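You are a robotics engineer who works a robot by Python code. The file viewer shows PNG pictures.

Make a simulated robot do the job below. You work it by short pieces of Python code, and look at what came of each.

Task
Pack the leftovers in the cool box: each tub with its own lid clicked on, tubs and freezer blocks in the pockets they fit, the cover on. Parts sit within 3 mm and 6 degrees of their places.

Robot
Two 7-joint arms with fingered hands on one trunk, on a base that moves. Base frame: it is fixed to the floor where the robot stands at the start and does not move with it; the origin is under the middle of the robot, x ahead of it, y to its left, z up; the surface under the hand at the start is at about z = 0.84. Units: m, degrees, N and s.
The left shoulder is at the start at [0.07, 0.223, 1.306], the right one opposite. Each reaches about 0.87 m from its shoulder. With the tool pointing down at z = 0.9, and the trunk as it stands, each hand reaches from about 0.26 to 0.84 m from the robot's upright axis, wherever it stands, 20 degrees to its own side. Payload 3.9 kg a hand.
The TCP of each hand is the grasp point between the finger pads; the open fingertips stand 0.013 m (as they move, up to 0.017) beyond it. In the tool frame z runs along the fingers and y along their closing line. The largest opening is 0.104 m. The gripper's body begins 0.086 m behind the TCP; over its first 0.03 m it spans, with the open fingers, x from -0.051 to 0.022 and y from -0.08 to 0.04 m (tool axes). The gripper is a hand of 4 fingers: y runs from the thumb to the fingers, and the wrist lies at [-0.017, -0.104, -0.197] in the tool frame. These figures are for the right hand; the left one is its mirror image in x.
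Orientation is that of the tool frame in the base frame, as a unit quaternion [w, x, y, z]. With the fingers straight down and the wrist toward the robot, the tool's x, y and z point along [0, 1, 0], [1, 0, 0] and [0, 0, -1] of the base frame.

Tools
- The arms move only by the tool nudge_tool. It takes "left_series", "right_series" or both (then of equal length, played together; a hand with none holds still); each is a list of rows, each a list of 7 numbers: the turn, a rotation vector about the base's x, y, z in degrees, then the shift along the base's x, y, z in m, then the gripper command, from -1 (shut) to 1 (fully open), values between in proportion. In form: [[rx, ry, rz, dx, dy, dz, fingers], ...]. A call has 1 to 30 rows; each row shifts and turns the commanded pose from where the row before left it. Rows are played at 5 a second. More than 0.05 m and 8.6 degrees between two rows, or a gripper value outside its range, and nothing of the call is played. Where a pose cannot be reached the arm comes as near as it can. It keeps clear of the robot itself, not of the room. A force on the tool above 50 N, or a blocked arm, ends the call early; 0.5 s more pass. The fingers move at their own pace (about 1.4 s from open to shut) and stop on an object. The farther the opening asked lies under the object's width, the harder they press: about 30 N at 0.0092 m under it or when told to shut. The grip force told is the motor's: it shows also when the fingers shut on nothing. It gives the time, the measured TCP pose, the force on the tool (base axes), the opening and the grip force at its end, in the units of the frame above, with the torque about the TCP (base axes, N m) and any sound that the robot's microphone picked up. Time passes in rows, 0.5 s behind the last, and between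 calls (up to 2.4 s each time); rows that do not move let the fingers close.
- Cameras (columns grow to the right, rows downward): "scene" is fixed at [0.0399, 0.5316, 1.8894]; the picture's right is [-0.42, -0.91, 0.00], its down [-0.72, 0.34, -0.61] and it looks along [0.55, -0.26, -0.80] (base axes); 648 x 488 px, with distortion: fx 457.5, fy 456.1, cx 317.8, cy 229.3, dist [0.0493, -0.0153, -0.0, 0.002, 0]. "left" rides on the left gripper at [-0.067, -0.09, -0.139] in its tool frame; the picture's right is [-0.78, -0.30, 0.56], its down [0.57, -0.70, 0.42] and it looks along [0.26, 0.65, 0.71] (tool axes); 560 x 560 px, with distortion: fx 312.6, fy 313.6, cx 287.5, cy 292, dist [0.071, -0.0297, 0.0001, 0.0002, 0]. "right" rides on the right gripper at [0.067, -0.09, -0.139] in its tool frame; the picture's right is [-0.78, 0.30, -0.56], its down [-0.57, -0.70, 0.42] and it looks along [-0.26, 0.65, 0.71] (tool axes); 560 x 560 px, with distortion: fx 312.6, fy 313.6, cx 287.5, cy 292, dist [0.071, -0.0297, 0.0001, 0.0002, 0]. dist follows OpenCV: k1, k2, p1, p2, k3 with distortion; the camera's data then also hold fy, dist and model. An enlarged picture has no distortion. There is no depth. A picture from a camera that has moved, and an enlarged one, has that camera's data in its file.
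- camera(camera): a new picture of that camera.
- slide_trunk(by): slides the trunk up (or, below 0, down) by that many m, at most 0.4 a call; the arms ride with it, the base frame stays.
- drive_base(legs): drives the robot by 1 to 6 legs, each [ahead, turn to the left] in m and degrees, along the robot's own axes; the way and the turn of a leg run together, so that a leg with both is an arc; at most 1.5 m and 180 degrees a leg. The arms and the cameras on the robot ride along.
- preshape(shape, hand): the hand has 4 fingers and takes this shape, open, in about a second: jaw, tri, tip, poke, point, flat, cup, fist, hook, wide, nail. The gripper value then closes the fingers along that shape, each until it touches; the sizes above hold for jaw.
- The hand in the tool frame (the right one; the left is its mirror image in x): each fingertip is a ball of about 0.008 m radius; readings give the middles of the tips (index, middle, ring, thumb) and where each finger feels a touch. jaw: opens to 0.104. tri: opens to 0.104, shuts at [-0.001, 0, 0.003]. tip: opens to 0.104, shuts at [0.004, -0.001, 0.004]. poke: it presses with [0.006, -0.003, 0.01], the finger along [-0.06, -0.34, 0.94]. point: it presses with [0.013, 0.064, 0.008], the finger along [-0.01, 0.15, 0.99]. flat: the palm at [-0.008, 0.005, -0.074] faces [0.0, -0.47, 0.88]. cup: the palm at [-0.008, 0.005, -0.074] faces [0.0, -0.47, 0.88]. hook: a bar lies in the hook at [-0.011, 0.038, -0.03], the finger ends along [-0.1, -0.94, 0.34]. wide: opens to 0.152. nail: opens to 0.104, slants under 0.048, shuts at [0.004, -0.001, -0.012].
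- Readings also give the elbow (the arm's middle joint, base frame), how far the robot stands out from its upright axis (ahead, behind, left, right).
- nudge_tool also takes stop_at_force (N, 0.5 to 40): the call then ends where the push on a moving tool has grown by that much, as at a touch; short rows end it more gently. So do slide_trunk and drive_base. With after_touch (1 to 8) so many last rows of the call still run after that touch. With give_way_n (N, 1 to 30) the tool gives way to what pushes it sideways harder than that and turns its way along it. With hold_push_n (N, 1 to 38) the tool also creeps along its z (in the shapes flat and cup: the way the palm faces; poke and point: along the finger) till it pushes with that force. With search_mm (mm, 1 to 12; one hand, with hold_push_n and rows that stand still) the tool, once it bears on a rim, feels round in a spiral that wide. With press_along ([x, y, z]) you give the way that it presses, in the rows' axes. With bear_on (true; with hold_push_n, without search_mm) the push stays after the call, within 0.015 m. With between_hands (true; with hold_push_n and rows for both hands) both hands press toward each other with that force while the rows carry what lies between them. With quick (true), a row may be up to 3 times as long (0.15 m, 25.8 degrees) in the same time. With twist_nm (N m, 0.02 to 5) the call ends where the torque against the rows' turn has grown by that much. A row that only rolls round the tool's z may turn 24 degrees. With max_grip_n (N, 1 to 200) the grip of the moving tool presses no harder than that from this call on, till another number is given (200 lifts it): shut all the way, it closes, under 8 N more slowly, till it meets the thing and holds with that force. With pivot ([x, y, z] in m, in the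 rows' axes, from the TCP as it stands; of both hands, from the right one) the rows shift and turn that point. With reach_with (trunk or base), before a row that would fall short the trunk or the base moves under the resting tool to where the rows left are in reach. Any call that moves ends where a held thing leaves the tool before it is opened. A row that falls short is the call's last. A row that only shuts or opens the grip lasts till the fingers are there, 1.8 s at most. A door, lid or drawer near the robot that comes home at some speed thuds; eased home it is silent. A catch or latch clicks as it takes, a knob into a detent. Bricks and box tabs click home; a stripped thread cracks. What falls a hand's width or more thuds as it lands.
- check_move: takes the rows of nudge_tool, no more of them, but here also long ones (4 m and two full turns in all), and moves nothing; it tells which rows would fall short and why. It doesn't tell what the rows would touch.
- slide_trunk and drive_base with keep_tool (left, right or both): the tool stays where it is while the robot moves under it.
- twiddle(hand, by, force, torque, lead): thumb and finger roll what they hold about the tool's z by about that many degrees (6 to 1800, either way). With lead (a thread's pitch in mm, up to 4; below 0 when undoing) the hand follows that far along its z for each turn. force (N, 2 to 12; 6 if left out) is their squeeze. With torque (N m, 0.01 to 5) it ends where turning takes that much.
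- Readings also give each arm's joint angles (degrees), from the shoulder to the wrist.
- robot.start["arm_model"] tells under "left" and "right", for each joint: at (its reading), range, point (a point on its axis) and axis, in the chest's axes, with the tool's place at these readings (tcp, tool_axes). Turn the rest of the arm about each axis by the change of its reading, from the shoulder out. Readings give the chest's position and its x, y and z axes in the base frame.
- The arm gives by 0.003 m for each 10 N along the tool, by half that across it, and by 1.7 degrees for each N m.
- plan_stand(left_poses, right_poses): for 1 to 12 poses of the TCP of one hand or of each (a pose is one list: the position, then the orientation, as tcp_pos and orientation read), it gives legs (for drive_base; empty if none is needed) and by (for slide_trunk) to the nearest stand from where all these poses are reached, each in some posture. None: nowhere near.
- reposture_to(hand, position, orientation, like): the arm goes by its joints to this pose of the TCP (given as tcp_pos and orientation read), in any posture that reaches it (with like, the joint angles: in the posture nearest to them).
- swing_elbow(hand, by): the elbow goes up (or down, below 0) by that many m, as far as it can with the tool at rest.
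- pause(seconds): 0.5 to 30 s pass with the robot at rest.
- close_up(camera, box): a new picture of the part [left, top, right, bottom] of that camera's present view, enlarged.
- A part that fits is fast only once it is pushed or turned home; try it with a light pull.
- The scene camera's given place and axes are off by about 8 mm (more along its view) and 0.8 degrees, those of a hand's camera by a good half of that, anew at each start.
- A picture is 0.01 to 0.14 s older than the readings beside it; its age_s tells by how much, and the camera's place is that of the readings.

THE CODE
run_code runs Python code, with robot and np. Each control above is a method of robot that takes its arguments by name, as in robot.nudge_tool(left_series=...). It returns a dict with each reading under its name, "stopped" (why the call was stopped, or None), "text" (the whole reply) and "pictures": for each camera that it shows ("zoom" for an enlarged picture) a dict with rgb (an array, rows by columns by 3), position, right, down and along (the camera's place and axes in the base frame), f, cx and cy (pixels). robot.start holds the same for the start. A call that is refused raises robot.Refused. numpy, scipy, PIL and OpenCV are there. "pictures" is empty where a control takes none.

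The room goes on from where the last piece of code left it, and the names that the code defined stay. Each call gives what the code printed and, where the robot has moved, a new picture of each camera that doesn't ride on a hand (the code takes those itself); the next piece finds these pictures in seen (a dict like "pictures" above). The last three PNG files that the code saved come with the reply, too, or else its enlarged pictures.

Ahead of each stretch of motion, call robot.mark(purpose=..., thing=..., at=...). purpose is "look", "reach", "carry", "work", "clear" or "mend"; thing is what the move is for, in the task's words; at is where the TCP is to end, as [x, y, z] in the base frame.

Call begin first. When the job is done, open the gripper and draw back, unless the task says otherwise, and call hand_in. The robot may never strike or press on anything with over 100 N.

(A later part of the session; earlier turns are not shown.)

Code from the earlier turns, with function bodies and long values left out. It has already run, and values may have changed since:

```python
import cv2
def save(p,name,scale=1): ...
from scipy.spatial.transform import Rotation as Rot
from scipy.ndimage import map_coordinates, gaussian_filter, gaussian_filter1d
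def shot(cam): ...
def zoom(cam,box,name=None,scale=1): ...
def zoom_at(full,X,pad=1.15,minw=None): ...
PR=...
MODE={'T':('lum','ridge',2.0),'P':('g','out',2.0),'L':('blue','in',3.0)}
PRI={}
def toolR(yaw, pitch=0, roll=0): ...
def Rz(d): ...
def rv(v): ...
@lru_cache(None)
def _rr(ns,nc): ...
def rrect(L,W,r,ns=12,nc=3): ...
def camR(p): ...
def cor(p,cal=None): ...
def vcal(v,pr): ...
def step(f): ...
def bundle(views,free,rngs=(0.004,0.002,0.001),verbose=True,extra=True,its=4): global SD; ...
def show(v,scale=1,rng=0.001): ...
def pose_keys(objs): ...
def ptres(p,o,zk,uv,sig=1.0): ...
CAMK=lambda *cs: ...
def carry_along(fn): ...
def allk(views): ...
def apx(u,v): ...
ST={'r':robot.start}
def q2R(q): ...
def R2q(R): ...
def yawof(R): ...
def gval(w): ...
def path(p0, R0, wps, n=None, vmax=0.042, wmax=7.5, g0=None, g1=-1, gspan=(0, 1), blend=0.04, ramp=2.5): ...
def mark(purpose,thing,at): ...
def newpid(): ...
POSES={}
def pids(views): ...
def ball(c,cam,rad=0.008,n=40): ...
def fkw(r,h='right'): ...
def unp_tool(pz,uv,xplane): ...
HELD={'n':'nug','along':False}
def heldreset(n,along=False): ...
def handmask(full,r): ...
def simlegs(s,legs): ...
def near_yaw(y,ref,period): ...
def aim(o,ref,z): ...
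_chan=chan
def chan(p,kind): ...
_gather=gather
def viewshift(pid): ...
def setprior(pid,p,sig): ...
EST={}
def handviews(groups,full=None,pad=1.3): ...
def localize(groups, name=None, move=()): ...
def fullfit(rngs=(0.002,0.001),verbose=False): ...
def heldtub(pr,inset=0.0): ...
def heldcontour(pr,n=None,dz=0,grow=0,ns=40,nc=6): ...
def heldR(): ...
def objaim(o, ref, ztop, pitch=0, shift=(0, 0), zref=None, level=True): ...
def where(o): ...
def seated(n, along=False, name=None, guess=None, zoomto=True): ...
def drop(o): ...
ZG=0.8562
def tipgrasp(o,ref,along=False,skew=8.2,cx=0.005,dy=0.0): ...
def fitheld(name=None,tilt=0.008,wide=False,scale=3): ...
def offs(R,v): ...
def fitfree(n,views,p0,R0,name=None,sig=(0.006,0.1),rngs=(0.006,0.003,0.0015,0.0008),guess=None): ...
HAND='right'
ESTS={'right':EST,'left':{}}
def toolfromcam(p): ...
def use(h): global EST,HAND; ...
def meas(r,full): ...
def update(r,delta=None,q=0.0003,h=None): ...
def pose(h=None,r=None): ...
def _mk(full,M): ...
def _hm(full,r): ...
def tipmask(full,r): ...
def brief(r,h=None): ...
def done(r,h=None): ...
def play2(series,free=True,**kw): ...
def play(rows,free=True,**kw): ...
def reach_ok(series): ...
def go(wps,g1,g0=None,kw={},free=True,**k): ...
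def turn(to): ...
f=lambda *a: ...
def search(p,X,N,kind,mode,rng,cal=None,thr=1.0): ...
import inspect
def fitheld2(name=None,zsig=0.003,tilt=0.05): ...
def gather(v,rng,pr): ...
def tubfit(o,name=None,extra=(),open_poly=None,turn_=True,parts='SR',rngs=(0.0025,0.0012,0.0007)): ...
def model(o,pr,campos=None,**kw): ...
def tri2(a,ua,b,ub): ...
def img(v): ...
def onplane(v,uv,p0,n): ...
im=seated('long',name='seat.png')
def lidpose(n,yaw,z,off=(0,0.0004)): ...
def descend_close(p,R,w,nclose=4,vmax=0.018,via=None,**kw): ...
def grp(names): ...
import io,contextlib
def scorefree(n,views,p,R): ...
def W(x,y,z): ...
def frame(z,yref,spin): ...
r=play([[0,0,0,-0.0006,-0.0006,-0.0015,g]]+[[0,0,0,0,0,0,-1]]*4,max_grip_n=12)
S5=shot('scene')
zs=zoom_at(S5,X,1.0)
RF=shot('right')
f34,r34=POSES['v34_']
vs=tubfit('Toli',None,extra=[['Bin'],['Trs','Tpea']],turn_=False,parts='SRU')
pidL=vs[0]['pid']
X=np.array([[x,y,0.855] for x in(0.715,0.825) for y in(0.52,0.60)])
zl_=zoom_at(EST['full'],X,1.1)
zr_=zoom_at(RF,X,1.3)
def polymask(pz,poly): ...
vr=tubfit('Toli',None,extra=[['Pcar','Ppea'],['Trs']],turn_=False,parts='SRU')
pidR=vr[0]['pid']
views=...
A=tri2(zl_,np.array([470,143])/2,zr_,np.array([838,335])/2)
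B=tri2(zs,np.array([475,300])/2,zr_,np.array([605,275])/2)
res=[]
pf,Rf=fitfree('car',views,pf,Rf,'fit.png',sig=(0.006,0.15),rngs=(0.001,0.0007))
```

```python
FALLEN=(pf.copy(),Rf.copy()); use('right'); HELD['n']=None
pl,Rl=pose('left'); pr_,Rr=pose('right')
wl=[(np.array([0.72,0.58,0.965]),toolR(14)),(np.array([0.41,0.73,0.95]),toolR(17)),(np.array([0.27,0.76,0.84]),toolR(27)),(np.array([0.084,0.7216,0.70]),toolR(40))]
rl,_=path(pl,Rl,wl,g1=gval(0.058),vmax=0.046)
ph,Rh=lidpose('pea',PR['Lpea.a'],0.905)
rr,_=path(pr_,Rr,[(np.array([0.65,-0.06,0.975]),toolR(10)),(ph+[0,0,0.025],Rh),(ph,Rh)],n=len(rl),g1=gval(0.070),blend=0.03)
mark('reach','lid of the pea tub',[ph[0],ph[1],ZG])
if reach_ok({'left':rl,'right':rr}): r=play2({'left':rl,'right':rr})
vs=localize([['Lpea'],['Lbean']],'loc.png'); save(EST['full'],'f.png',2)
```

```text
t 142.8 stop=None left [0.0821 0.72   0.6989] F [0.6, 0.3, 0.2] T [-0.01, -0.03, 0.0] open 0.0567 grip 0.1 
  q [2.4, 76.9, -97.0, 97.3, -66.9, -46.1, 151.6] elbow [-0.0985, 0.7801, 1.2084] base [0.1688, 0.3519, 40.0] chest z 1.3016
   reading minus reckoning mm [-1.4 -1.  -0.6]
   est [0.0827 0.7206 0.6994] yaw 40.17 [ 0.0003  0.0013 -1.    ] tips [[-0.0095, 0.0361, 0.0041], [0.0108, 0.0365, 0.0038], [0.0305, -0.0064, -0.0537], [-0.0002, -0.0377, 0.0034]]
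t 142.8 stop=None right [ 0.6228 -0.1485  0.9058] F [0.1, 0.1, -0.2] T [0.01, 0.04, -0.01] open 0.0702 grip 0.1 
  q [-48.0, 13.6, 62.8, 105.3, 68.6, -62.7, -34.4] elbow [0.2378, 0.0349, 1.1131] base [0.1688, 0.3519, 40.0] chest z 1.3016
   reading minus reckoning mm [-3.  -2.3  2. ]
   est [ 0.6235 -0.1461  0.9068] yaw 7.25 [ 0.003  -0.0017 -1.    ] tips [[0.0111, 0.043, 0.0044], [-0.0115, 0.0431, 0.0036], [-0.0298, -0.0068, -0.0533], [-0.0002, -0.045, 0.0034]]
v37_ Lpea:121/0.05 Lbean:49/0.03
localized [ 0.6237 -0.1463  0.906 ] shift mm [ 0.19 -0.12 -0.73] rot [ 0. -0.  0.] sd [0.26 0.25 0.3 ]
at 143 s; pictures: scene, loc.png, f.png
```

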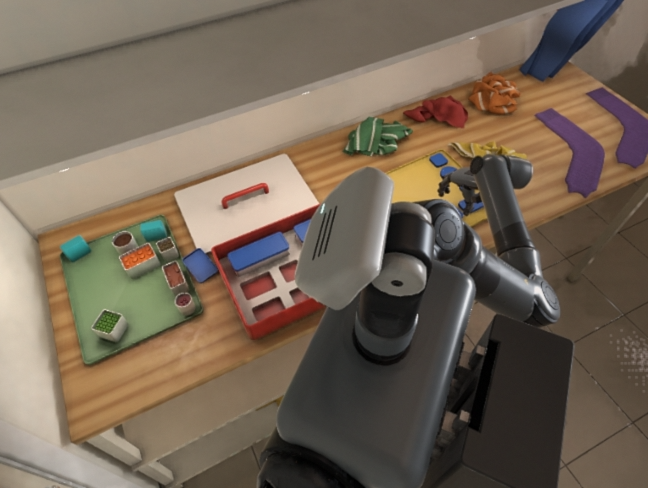

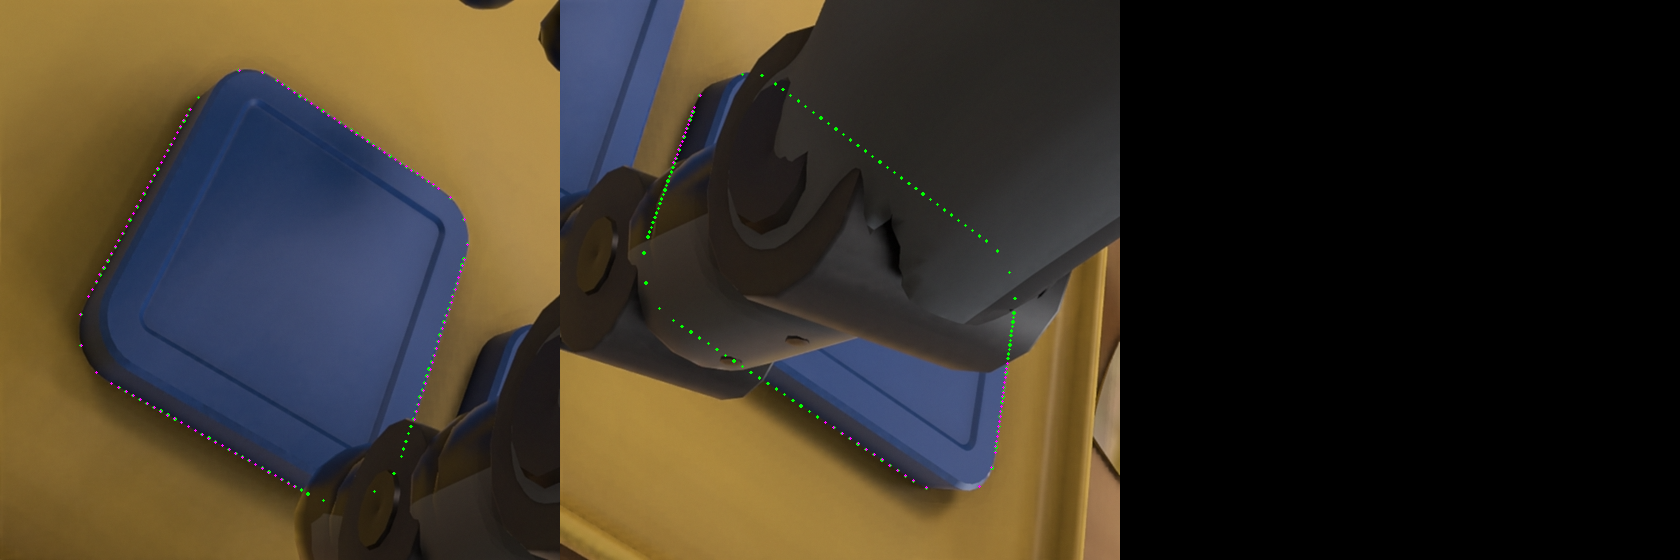

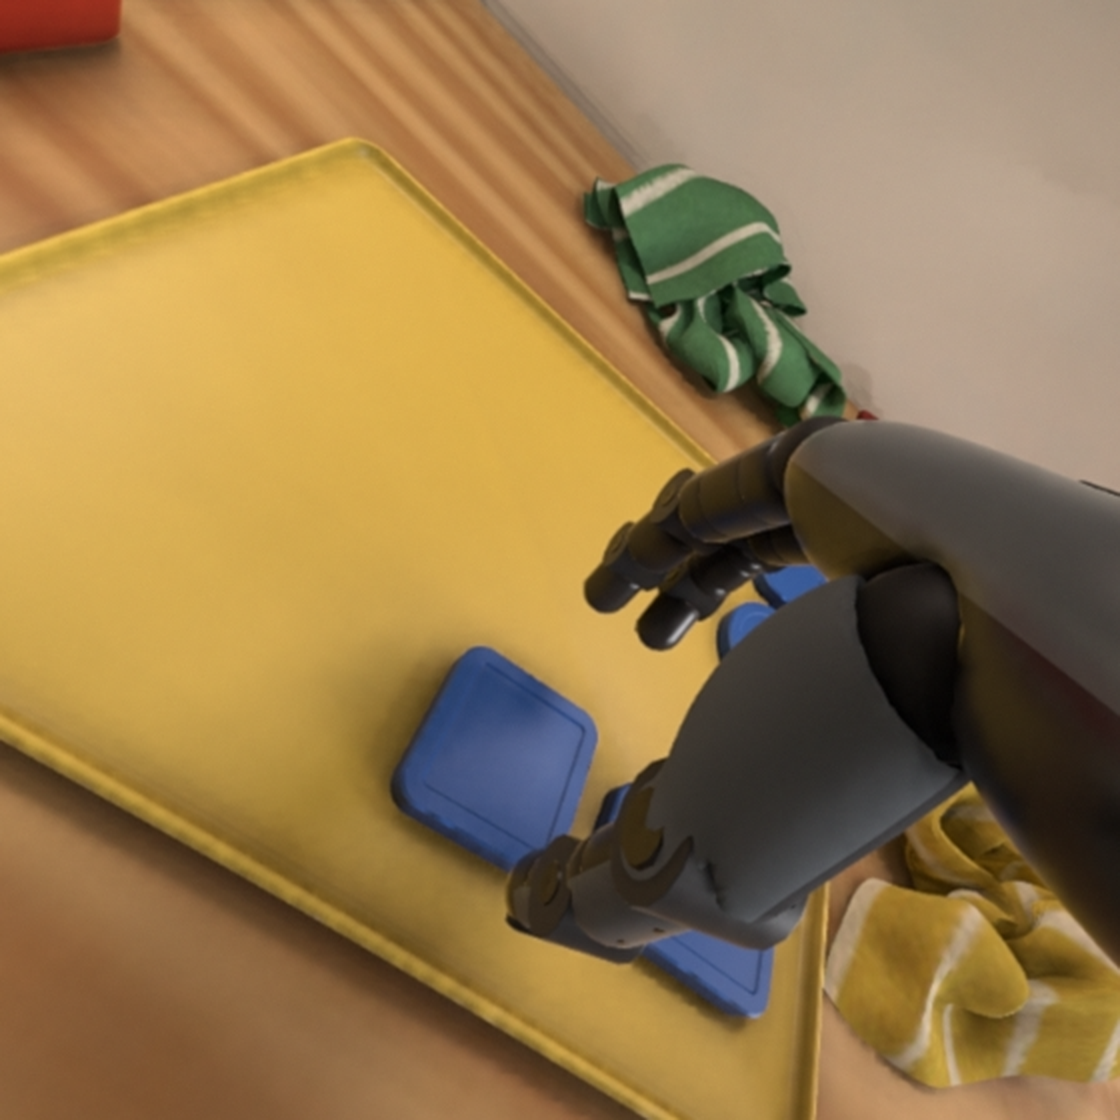

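```python
print(r['stands out'])
p,R=lidpose('pea',PR['Lpea.a'],0.8568); R=toolR(PR['Lpea.a'],0.3)
r=descend_close(p,R,0.070,nclose=5,max_grip_n=6)
heldreset('pea'); HELD.update(tub=False,z=0.0023); PR['H.z']=0.0023
def lidshot(name=None,box=(225,275,385,435)):
    z=zoom('right',box)
    if name: save(z,name,2)
    return z
Z0=lidshot('z0.png'); v=fitheld('held.png',scale=2)
```

```text
[0.243, 0.244, 0.561, 0.733]
t 145.7 stop=None right [ 0.6273 -0.1428  0.8563] F [-0.5, 0.0, 2.4] T [-0.03, -0.04, -0.01] open 0.0543 grip 5.9 
  q [-44.6, 13.1, 59.5, 99.4, 66.5, -58.3, -38.2] elbow [0.2485, 0.0384, 1.1008] base [0.1688, 0.3519, 40.0] chest z 1.3013
   right_mean force : [-0.33, 0.24, 3.31]
   right_touch : [[0.0102, 0.0279, 0.0055], [-0.0113, 0.0288, 0.0073], None, [0.0009, -0.0343, 0.0049]]
   reading minus reckoning mm [0.6 3.  0.5]
   est [ 0.6264 -0.1429  0.857 ] yaw 7.28 [ 0.0046 -0.0048 -1.    ] tips [[0.0099, 0.0328, 0.0042], [-0.0114, 0.0325, 0.0036], [-0.0294, -0.0071, -0.0577], [-0.0003, -0.039, 0.0029]]
held (outline matched 16 mm): H.x=2.14(1.43) H.y=0.54(0.29) H.z=2.31(0.50) H.a=1.44(1.63) H.rx=0.01(0.46) H.ry=0.00(0.46)
at 146 s; pictures: scene, z0.png, held.png
```

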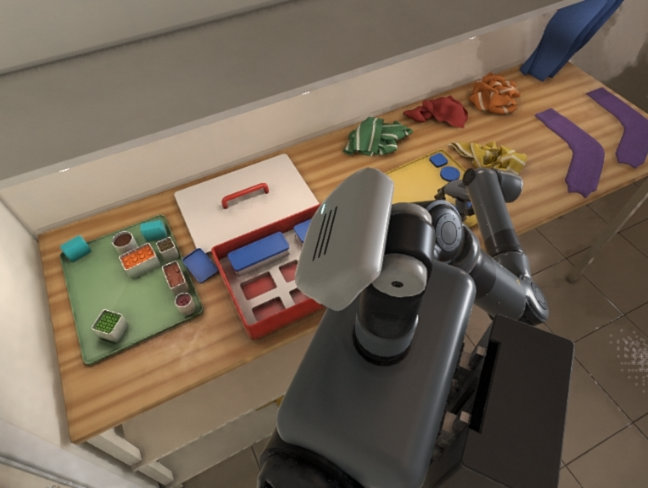

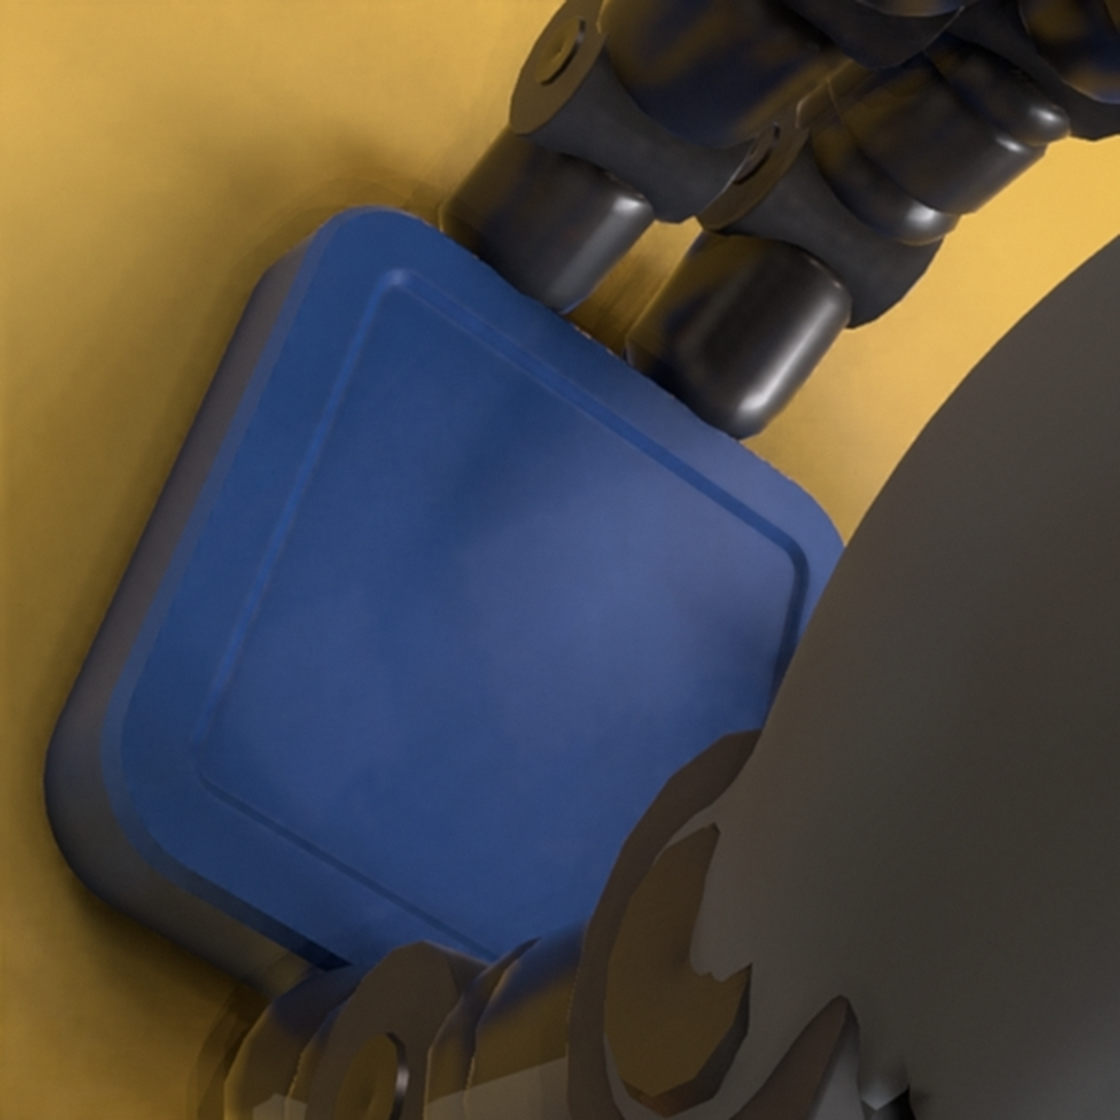

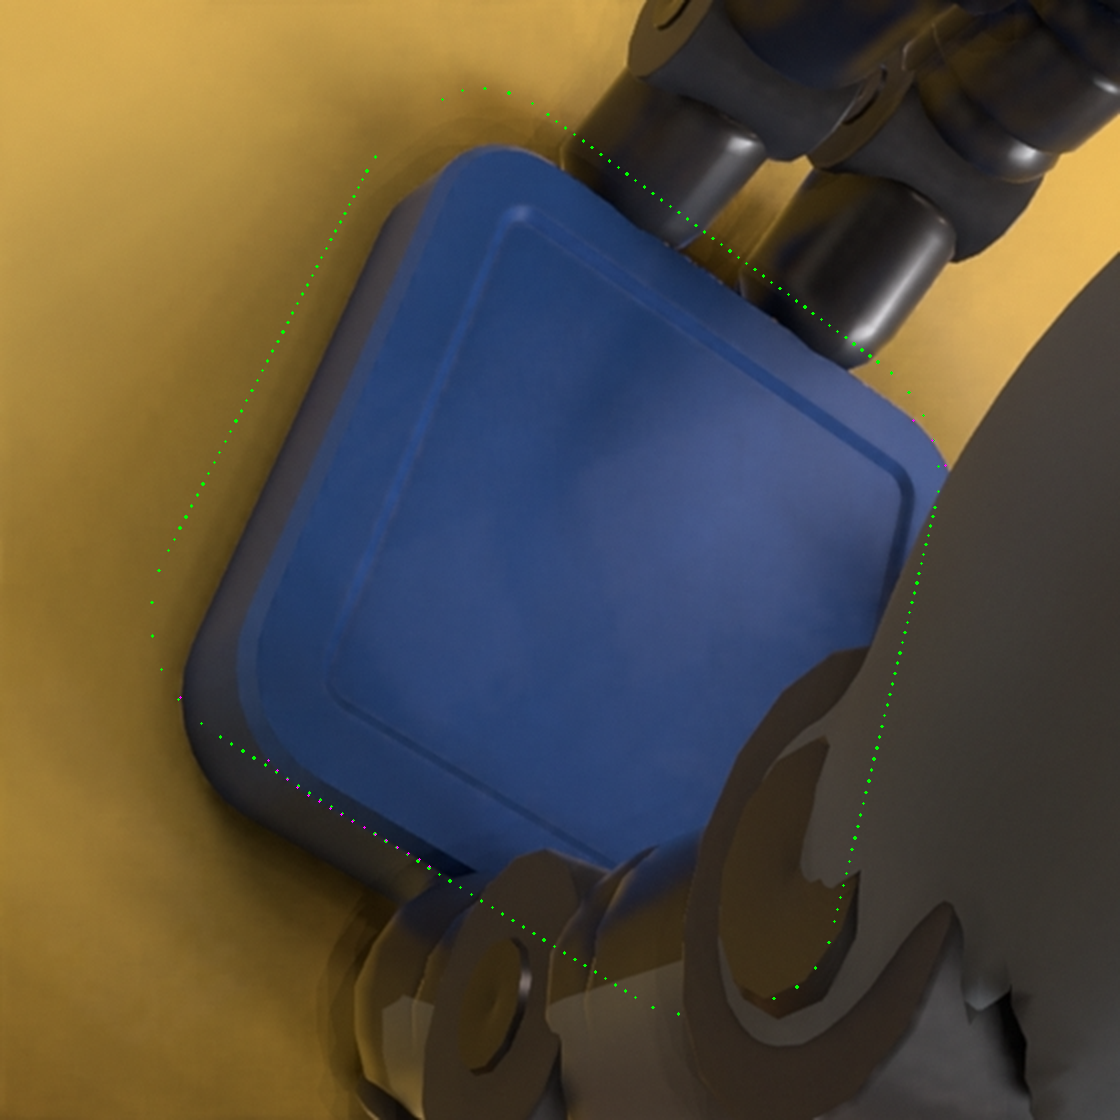

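```python
_chan2=chan
def chan(p,kind):
    if kind!='R': return _chan2(p,kind)
    if '_R' not in p: p['_R']=gaussian_filter(60*np.log(p['rgb'][...,0].astype(np.float32)+15),0.7)
    return p['_R']
_model8=model
def model(o,pr,campos=None,**kw): return _model8('H' if o=='Y' else o,pr,campos,**kw)
MODE['Y']=('R','out',2.0)
def fity(name=None,zsig=0.0015,tilt=0.01,usey=True,rngs=(0.002,0.001,0.0006),guess=True):
    r=ST['r']; h=HAND; full=EST['full']; HELD['pose']=toolfromcam(full); t=r[h+'_fingertips']; ym=((t[0][1]+t[1][1])/2+t[3][1])/2
    if guess: PR['H.y']=ym
    X=model('H',PR,cor(full)['position'])[0]; v=dict(p=zoom_at(full,X,1.25),objs=['Y'],mask=tipmask(full,r),w=2)
    PRI.update({'H.z':(HELD['z'],zsig),'H.rx':(0,tilt),'H.ry':(0,tilt)}); PRI.pop('H.a',None)
    if HELD['n'] in('rnd','rs'): PRI['H.a']=(0,0.01)
    if usey: PRI['H.y']=(ym,0.0005)
    K=['H.x','H.y','H.z','H.a','H.rx','H.ry']; bundle([v],K,rngs=rngs,extra=False); PRI.pop('H.y',None)
    print('tips middle y %.2f  '%(ym*1000)+' '.join('%s=%.2f(%.2f)'%(k,PR[k]*s,SD[k]*s) for k,s in zip(K,(1000,1000,1000,1,57.3,57.3))))
    if name: save(show(v,2),name)
    return v
PR.update({'H.x':-0.0012,'H.a':0}); v=fity('held.png')
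```

```text
tips middle y -3.18  H.x=-1.20(19.61) H.y=-3.18(0.50) H.z=2.30(1.50) H.a=0.00(19.61) H.rx=0.00(0.57) H.ry=0.00(0.57)
at 146 s; pictures: held.png
```

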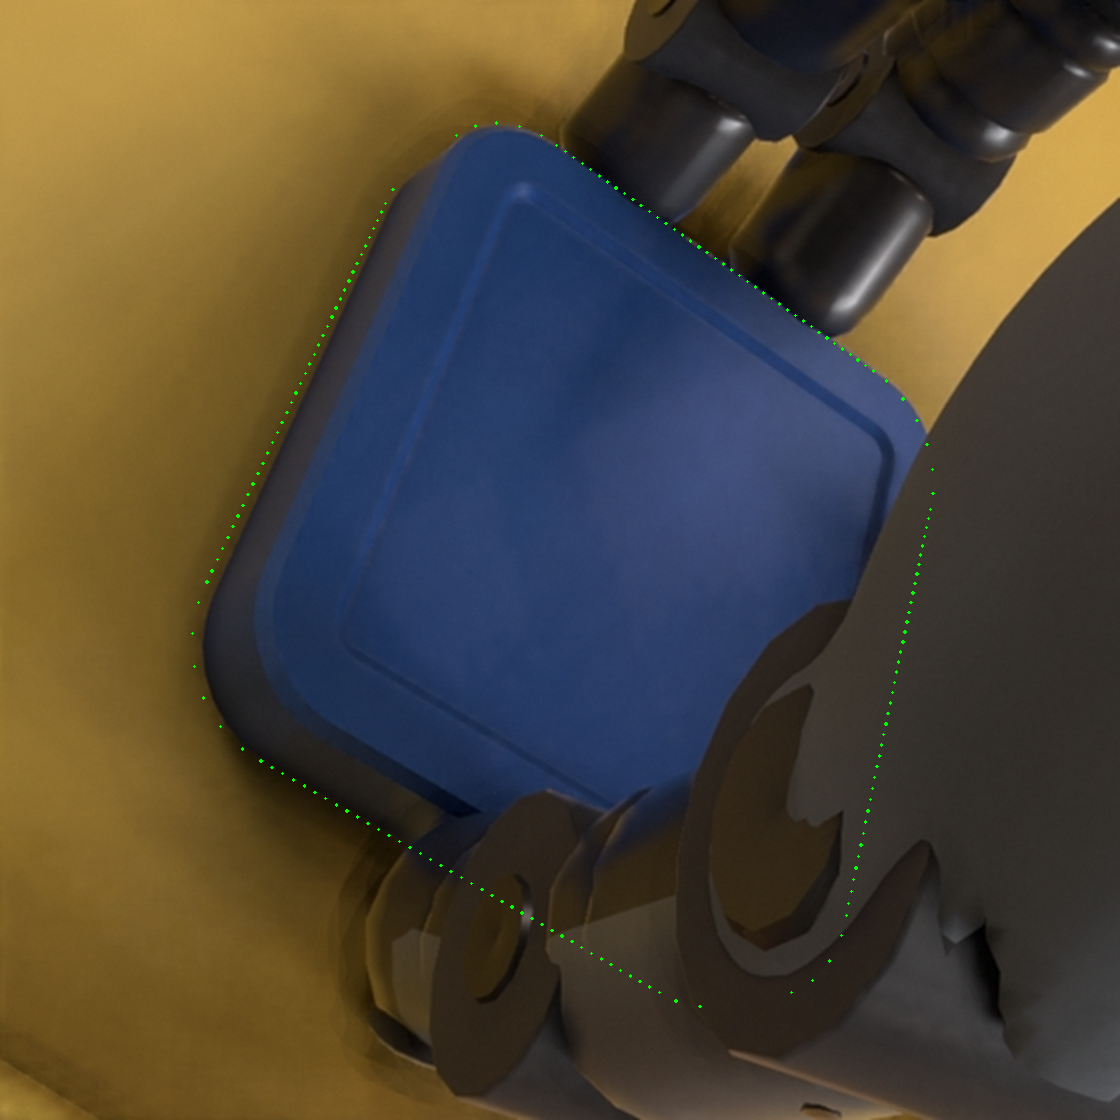

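```python
pos=cor(v['p'])['position']; X,N=model('Y',PR,pos)
m,n,ok,mp=search(v['p'],X,N,'R','out',0.002,None,2.0); print(ok.sum(),mp,v['mask'](v['p'],m).sum())
im=chan(v['p'],'R'); print(im.shape,im.min(),im.max(),im[200,150:190].round())
print([ (g[0],g[3].sum()) for g in gather(v,0.002,PR)],[ (g[0],g[3].sum()) for g in _gather(v,0.002,PR)])
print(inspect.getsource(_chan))
```

```text
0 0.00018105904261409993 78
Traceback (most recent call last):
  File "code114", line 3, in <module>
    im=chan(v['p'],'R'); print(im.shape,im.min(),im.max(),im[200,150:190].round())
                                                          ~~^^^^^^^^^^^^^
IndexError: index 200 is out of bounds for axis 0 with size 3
at 146 s; pictures: none, as the robot has not moved
```

```python
def chan(p,kind):
    if kind!='R': return _chan2(p,kind)
    if '_redlog' not in p: p['_redlog']=gaussian_filter(60*np.log(p['rgb'][...,0].astype(np.float32)+15),0.7)
    return p['_redlog']
v=fity('held.png')
```

```text
right Y:73/0.02
tips middle y -3.18  H.x=-1.93(0.20) H.y=-2.87(0.32) H.z=2.57(0.62) H.a=-0.44(0.35) H.rx=0.29(0.48) H.ry=0.02(0.49)
at 146 s; pictures: held.png
```

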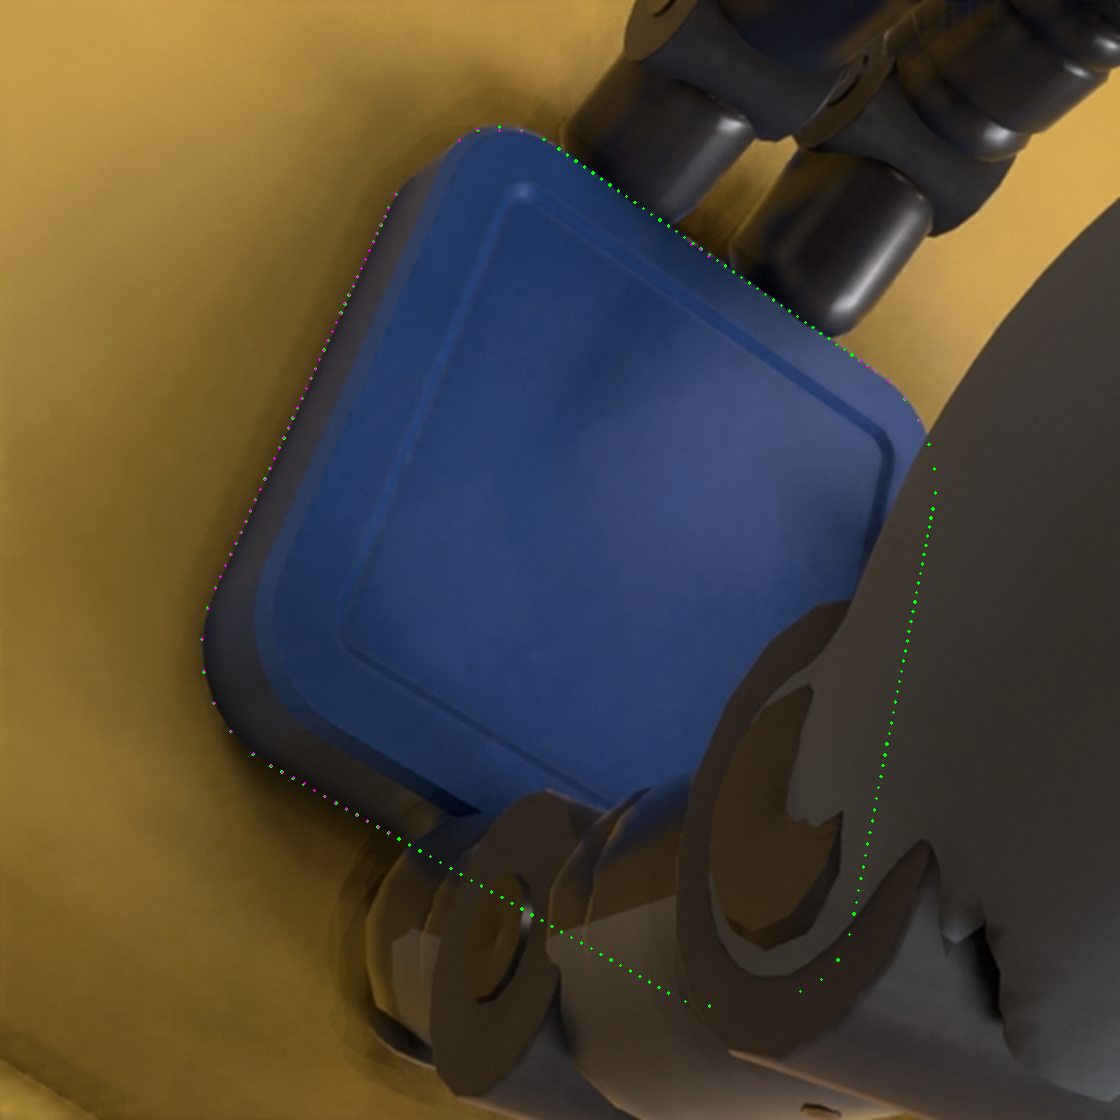

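```python
r=play([[0,0,0,0,0,-0.0025,-1]]*2+[[0,0,0,0,0,0,-1]],free=False)
HELD['z']=PR['H.z']; v=fity('held.png',guess=False)
```

```text
t 146.6 stop=None right [ 0.6283 -0.1431  0.8562] F [-1.3, -0.4, 13.2] T [0.08, 0.1, 0.0] open 0.0538 grip 6.5 
  q [-44.3, 13.4, 59.4, 98.9, 66.4, -58.1, -38.3] elbow [0.2499, 0.0401, 1.1002] base [0.1688, 0.3519, 40.0] chest z 1.3015
   right_touch : [[0.01, 0.0318, 0.0087], [-0.0106, 0.0264, 0.0045], None, [0.0025, -0.0398, 0.0079]]
   est [ 0.6288 -0.1415  0.8571] yaw 7.32 [ 0.0077 -0.0041 -1.    ] tips [[0.01, 0.0319, 0.0039], [-0.0114, 0.0325, 0.0036], [-0.0295, -0.0056, -0.0643], [-0.0001, -0.0394, 0.0028]]
right Y:72/0.01
tips middle y -3.60  H.x=-2.04(0.20) H.y=-3.47(0.31) H.z=2.79(0.62) H.a=-0.57(0.35) H.rx=0.16(0.48) H.ry=0.00(0.49)
at 147 s; pictures: scene, held.png
```

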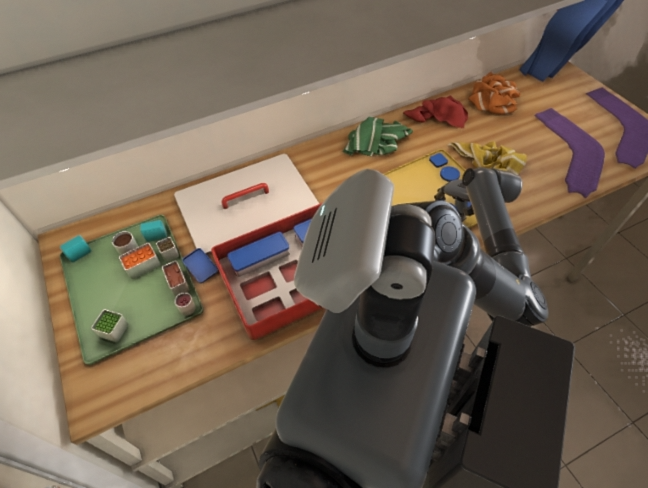

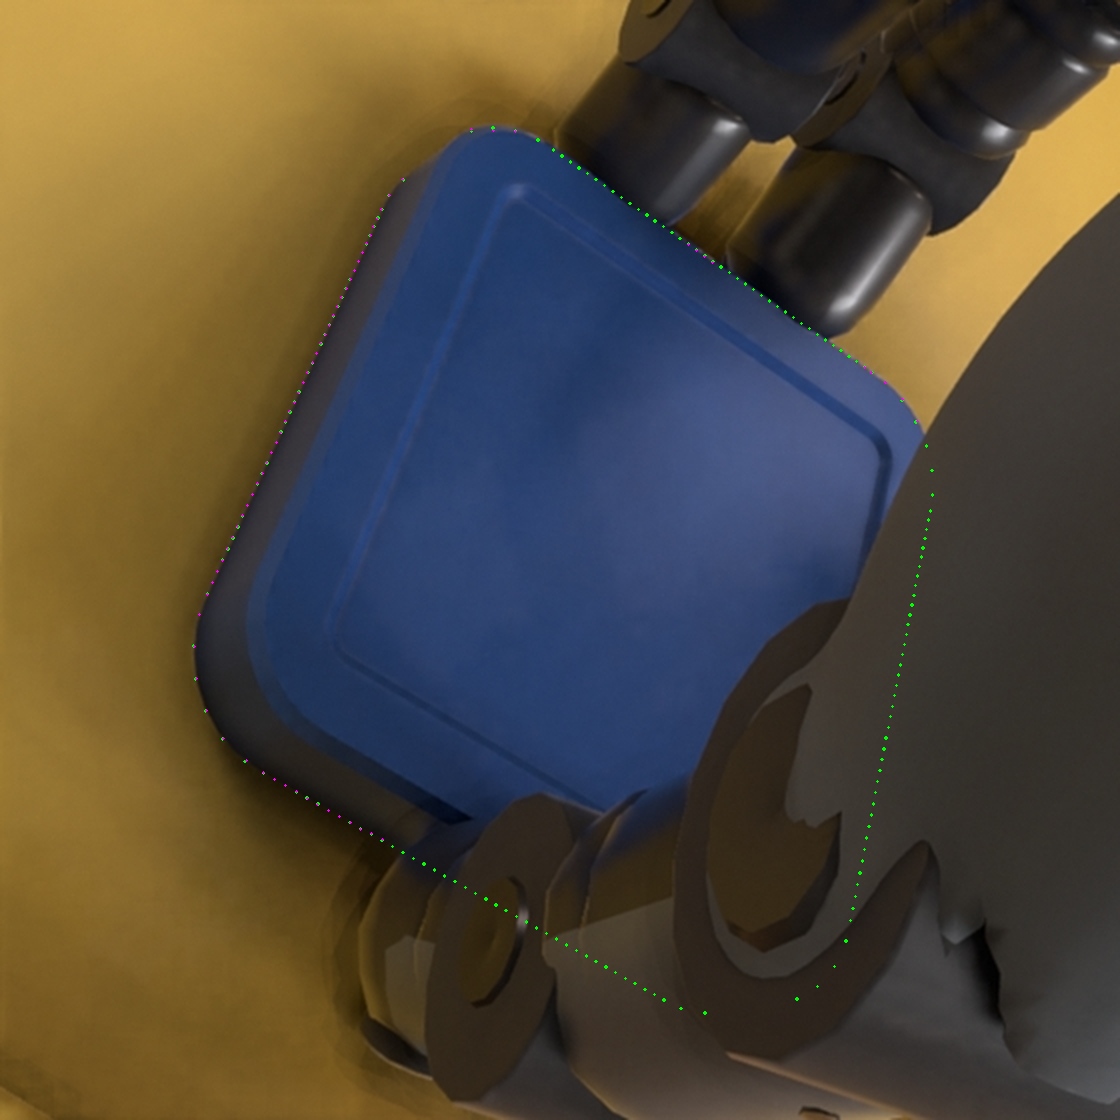

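```python
p,R=objaim('Tpea',47,0.938,zref=PR['zt'],level=False)
mark('carry','lid of the pea tub',[p[0],p[1],0.901])
r=play([[0,0,0,0,0,0.005,-1],[0,0,0,0,0,0.005,-1],[0,0,0,0,0,0.008,-1],[0,0,0,0,0,0.007,-1]],free=False)
HELD['z']=PR['H.z']; v=fity('held.png',guess=True)
```

```text
t 147.9 stop=None right [ 0.6283 -0.1452  0.8776] F [-0.5, -0.8, -0.6] T [-0.02, 0.03, -0.01] open 0.0543 grip 5.7 
  q [-46.0, 13.6, 60.5, 102.0, 67.1, -60.0, -36.0] elbow [0.2427, 0.0323, 1.1055] base [0.1688, 0.3519, 40.0] chest z 1.3011
   right_touch : [[0.0095, 0.0268, 0.0039], [-0.0114, 0.0268, 0.004], None, [0.0005, -0.0331, 0.0028]]
   est [ 0.6284 -0.1434  0.878 ] yaw 7.34 [ 0.0037  0.     -1.    ] tips [[0.0101, 0.0325, 0.0041], [-0.0114, 0.0325, 0.0036], [-0.0299, -0.0053, -0.0648], [0.0002, -0.0394, 0.0032]]
right Y:72/0.02
tips middle y -3.45  H.x=-1.85(0.20) H.y=-3.15(0.32) H.z=2.33(0.64) H.a=-0.45(0.35) H.rx=0.07(0.49) H.ry=-0.18(0.50)
at 148 s; pictures: scene, held.png
```

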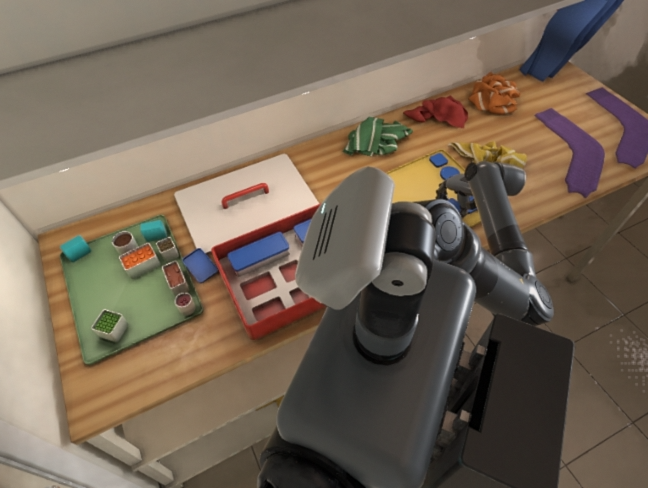

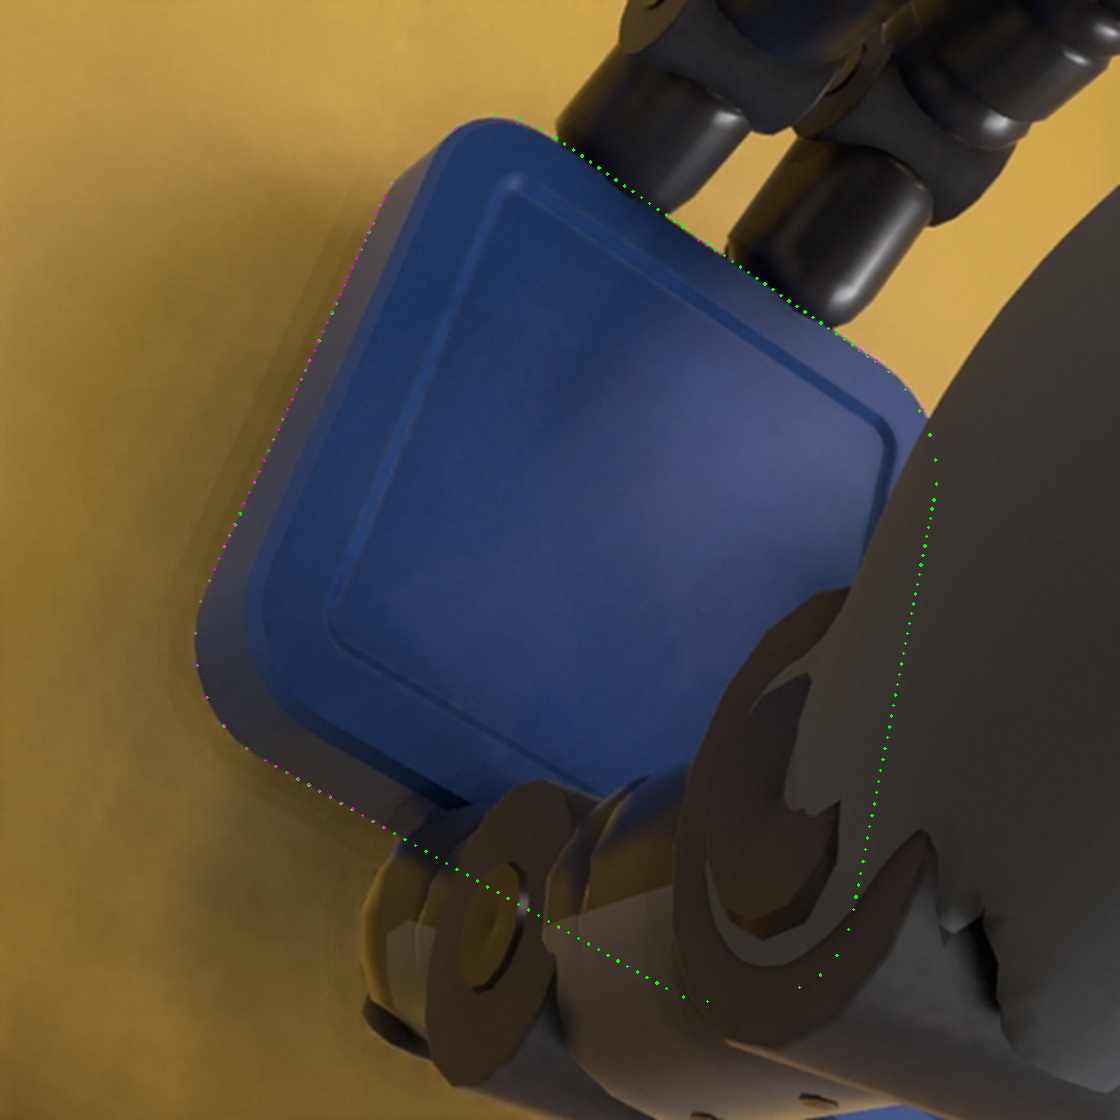

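```python
h0={k:PR[k] for k in PR if k.startswith('H.')}
r=go([(np.array([0.64,0.04,0.895]),toolR(15))],-1,vmax=0.03)
v=fity('held.png',guess=False); print({k:round((PR[k]-h0[k])*(1000 if k[2] in 'xyz' else 1),3) for k in h0})
```

```text
t 150.2 stop=None right [0.6383 0.0403 0.8934] F [0.2, -0.4, 0.5] T [0.0, 0.04, -0.03] open 0.0543 grip 5.8 
  q [-45.0, -1.2, 44.3, 129.6, 45.3, -62.9, -22.3] elbow [0.2092, 0.1017, 1.0827] base [0.1688, 0.3519, 40.0] chest z 1.3025
   right_touch : [[0.0096, 0.0274, 0.0042], [-0.0113, 0.0266, 0.0034], None, [0.0004, -0.0322, 0.0028]]
   reading minus reckoning mm [-1.2  1.9 -0.7]
   est [0.6391 0.0414 0.8945] yaw 14.84 [ 0.0021  0.0057 -1.    ] tips [[0.0101, 0.0325, 0.0041], [-0.0114, 0.0325, 0.0036], [-0.0299, -0.0053, -0.0648], [0.0002, -0.0394, 0.0032]]
right Y:72/0.02
tips middle y -3.45  H.x=-1.89(0.20) H.y=-3.13(0.32) H.z=2.41(0.64) H.a=-0.42(0.35) H.rx=0.09(0.48) H.ry=-0.17(0.50)
{'H.x': -0.032, 'H.y': 0.017, 'H.z': 0.074, 'H.a': 0.027, 'H.rx': 0.0, 'H.ry': 0.0}
at 150 s; pictures: scene, held.png
```

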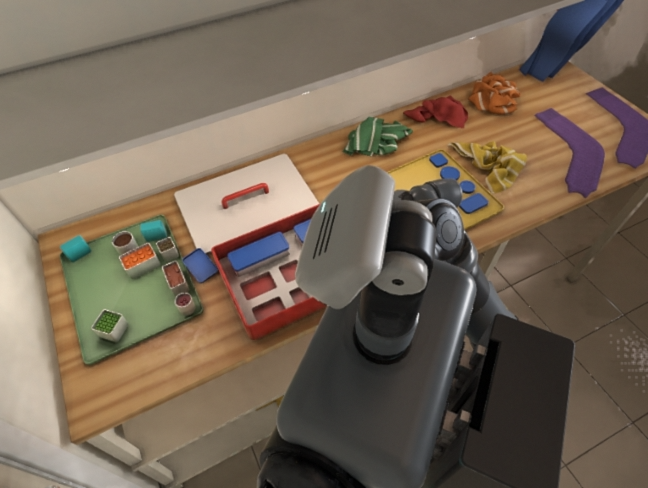

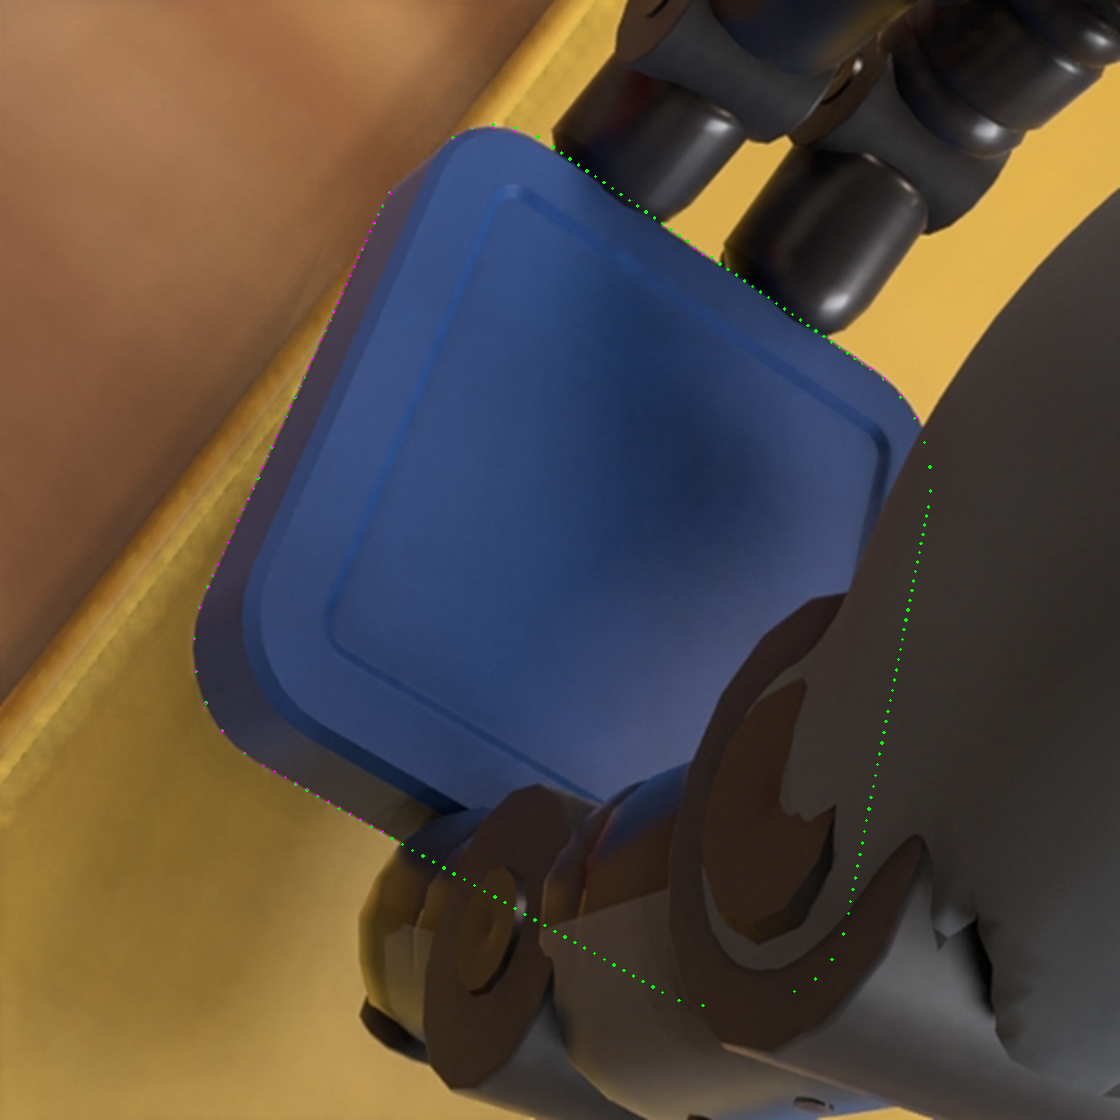

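```python
p,R=objaim('Tpea',47,0.938,zref=PR['zt'],level=False); hov=p+R@[-0.004,0.003,0]
r=go([(np.array([0.67,0.07,0.955]),toolR(18)),(np.array([0.73,0.33,0.955]),toolR(28)),(np.r_[hov[:2]+[0.008,-0.06],0.955],R),(hov,R)],-1,blend=0.035,vmax=0.04)
vs=tubfit('Tpea','loc.png',parts='SRU')
HELD['z']=0.0024; v=fitheld('held.png',scale=2)
```

```text
t 155.1 stop=None right [0.6916 0.7995 0.9386] F [1.0, 0.3, -0.8] T [0.0, 0.02, -0.03] open 0.055 grip 6.6 
  q [47.0, 12.1, -47.3, 67.4, 15.7, -64.5, 47.8] elbow [0.5503, 0.372, 1.1276] base [0.1688, 0.3519, 40.0] chest z 1.3041
   right_touch : [[0.01, 0.027, 0.0045], [-0.011, 0.0273, 0.0039], None, [0.0, -0.0324, 0.0036]]
   reading minus reckoning mm [-1.  -0.1 -0.9]
   est [0.6918 0.8007 0.9396] yaw 46.62 [ 0.0018 -0.0037 -1.    ] tips [[0.0101, 0.0325, 0.0041], [-0.0114, 0.0325, 0.0036], [-0.0302, -0.0039, -0.0639], [0.0006, -0.0379, 0.0033]]
v38_ Rpea:57/0.06 Upea:71/0.05
localized [0.6931 0.8005 0.9391] shift mm [ 1.32 -0.21 -0.48] rot [-0.   -0.02  0.01] sd [0.4  0.45 1.1 ] turn -0.04
held (outline matched 91 mm): H.x=-1.48(0.14) H.y=-2.69(0.25) H.z=2.42(0.42) H.a=-0.15(0.34) H.rx=0.01(0.38) H.ry=-0.04(0.41)
at 155 s; pictures: scene, loc.png, held.png
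```

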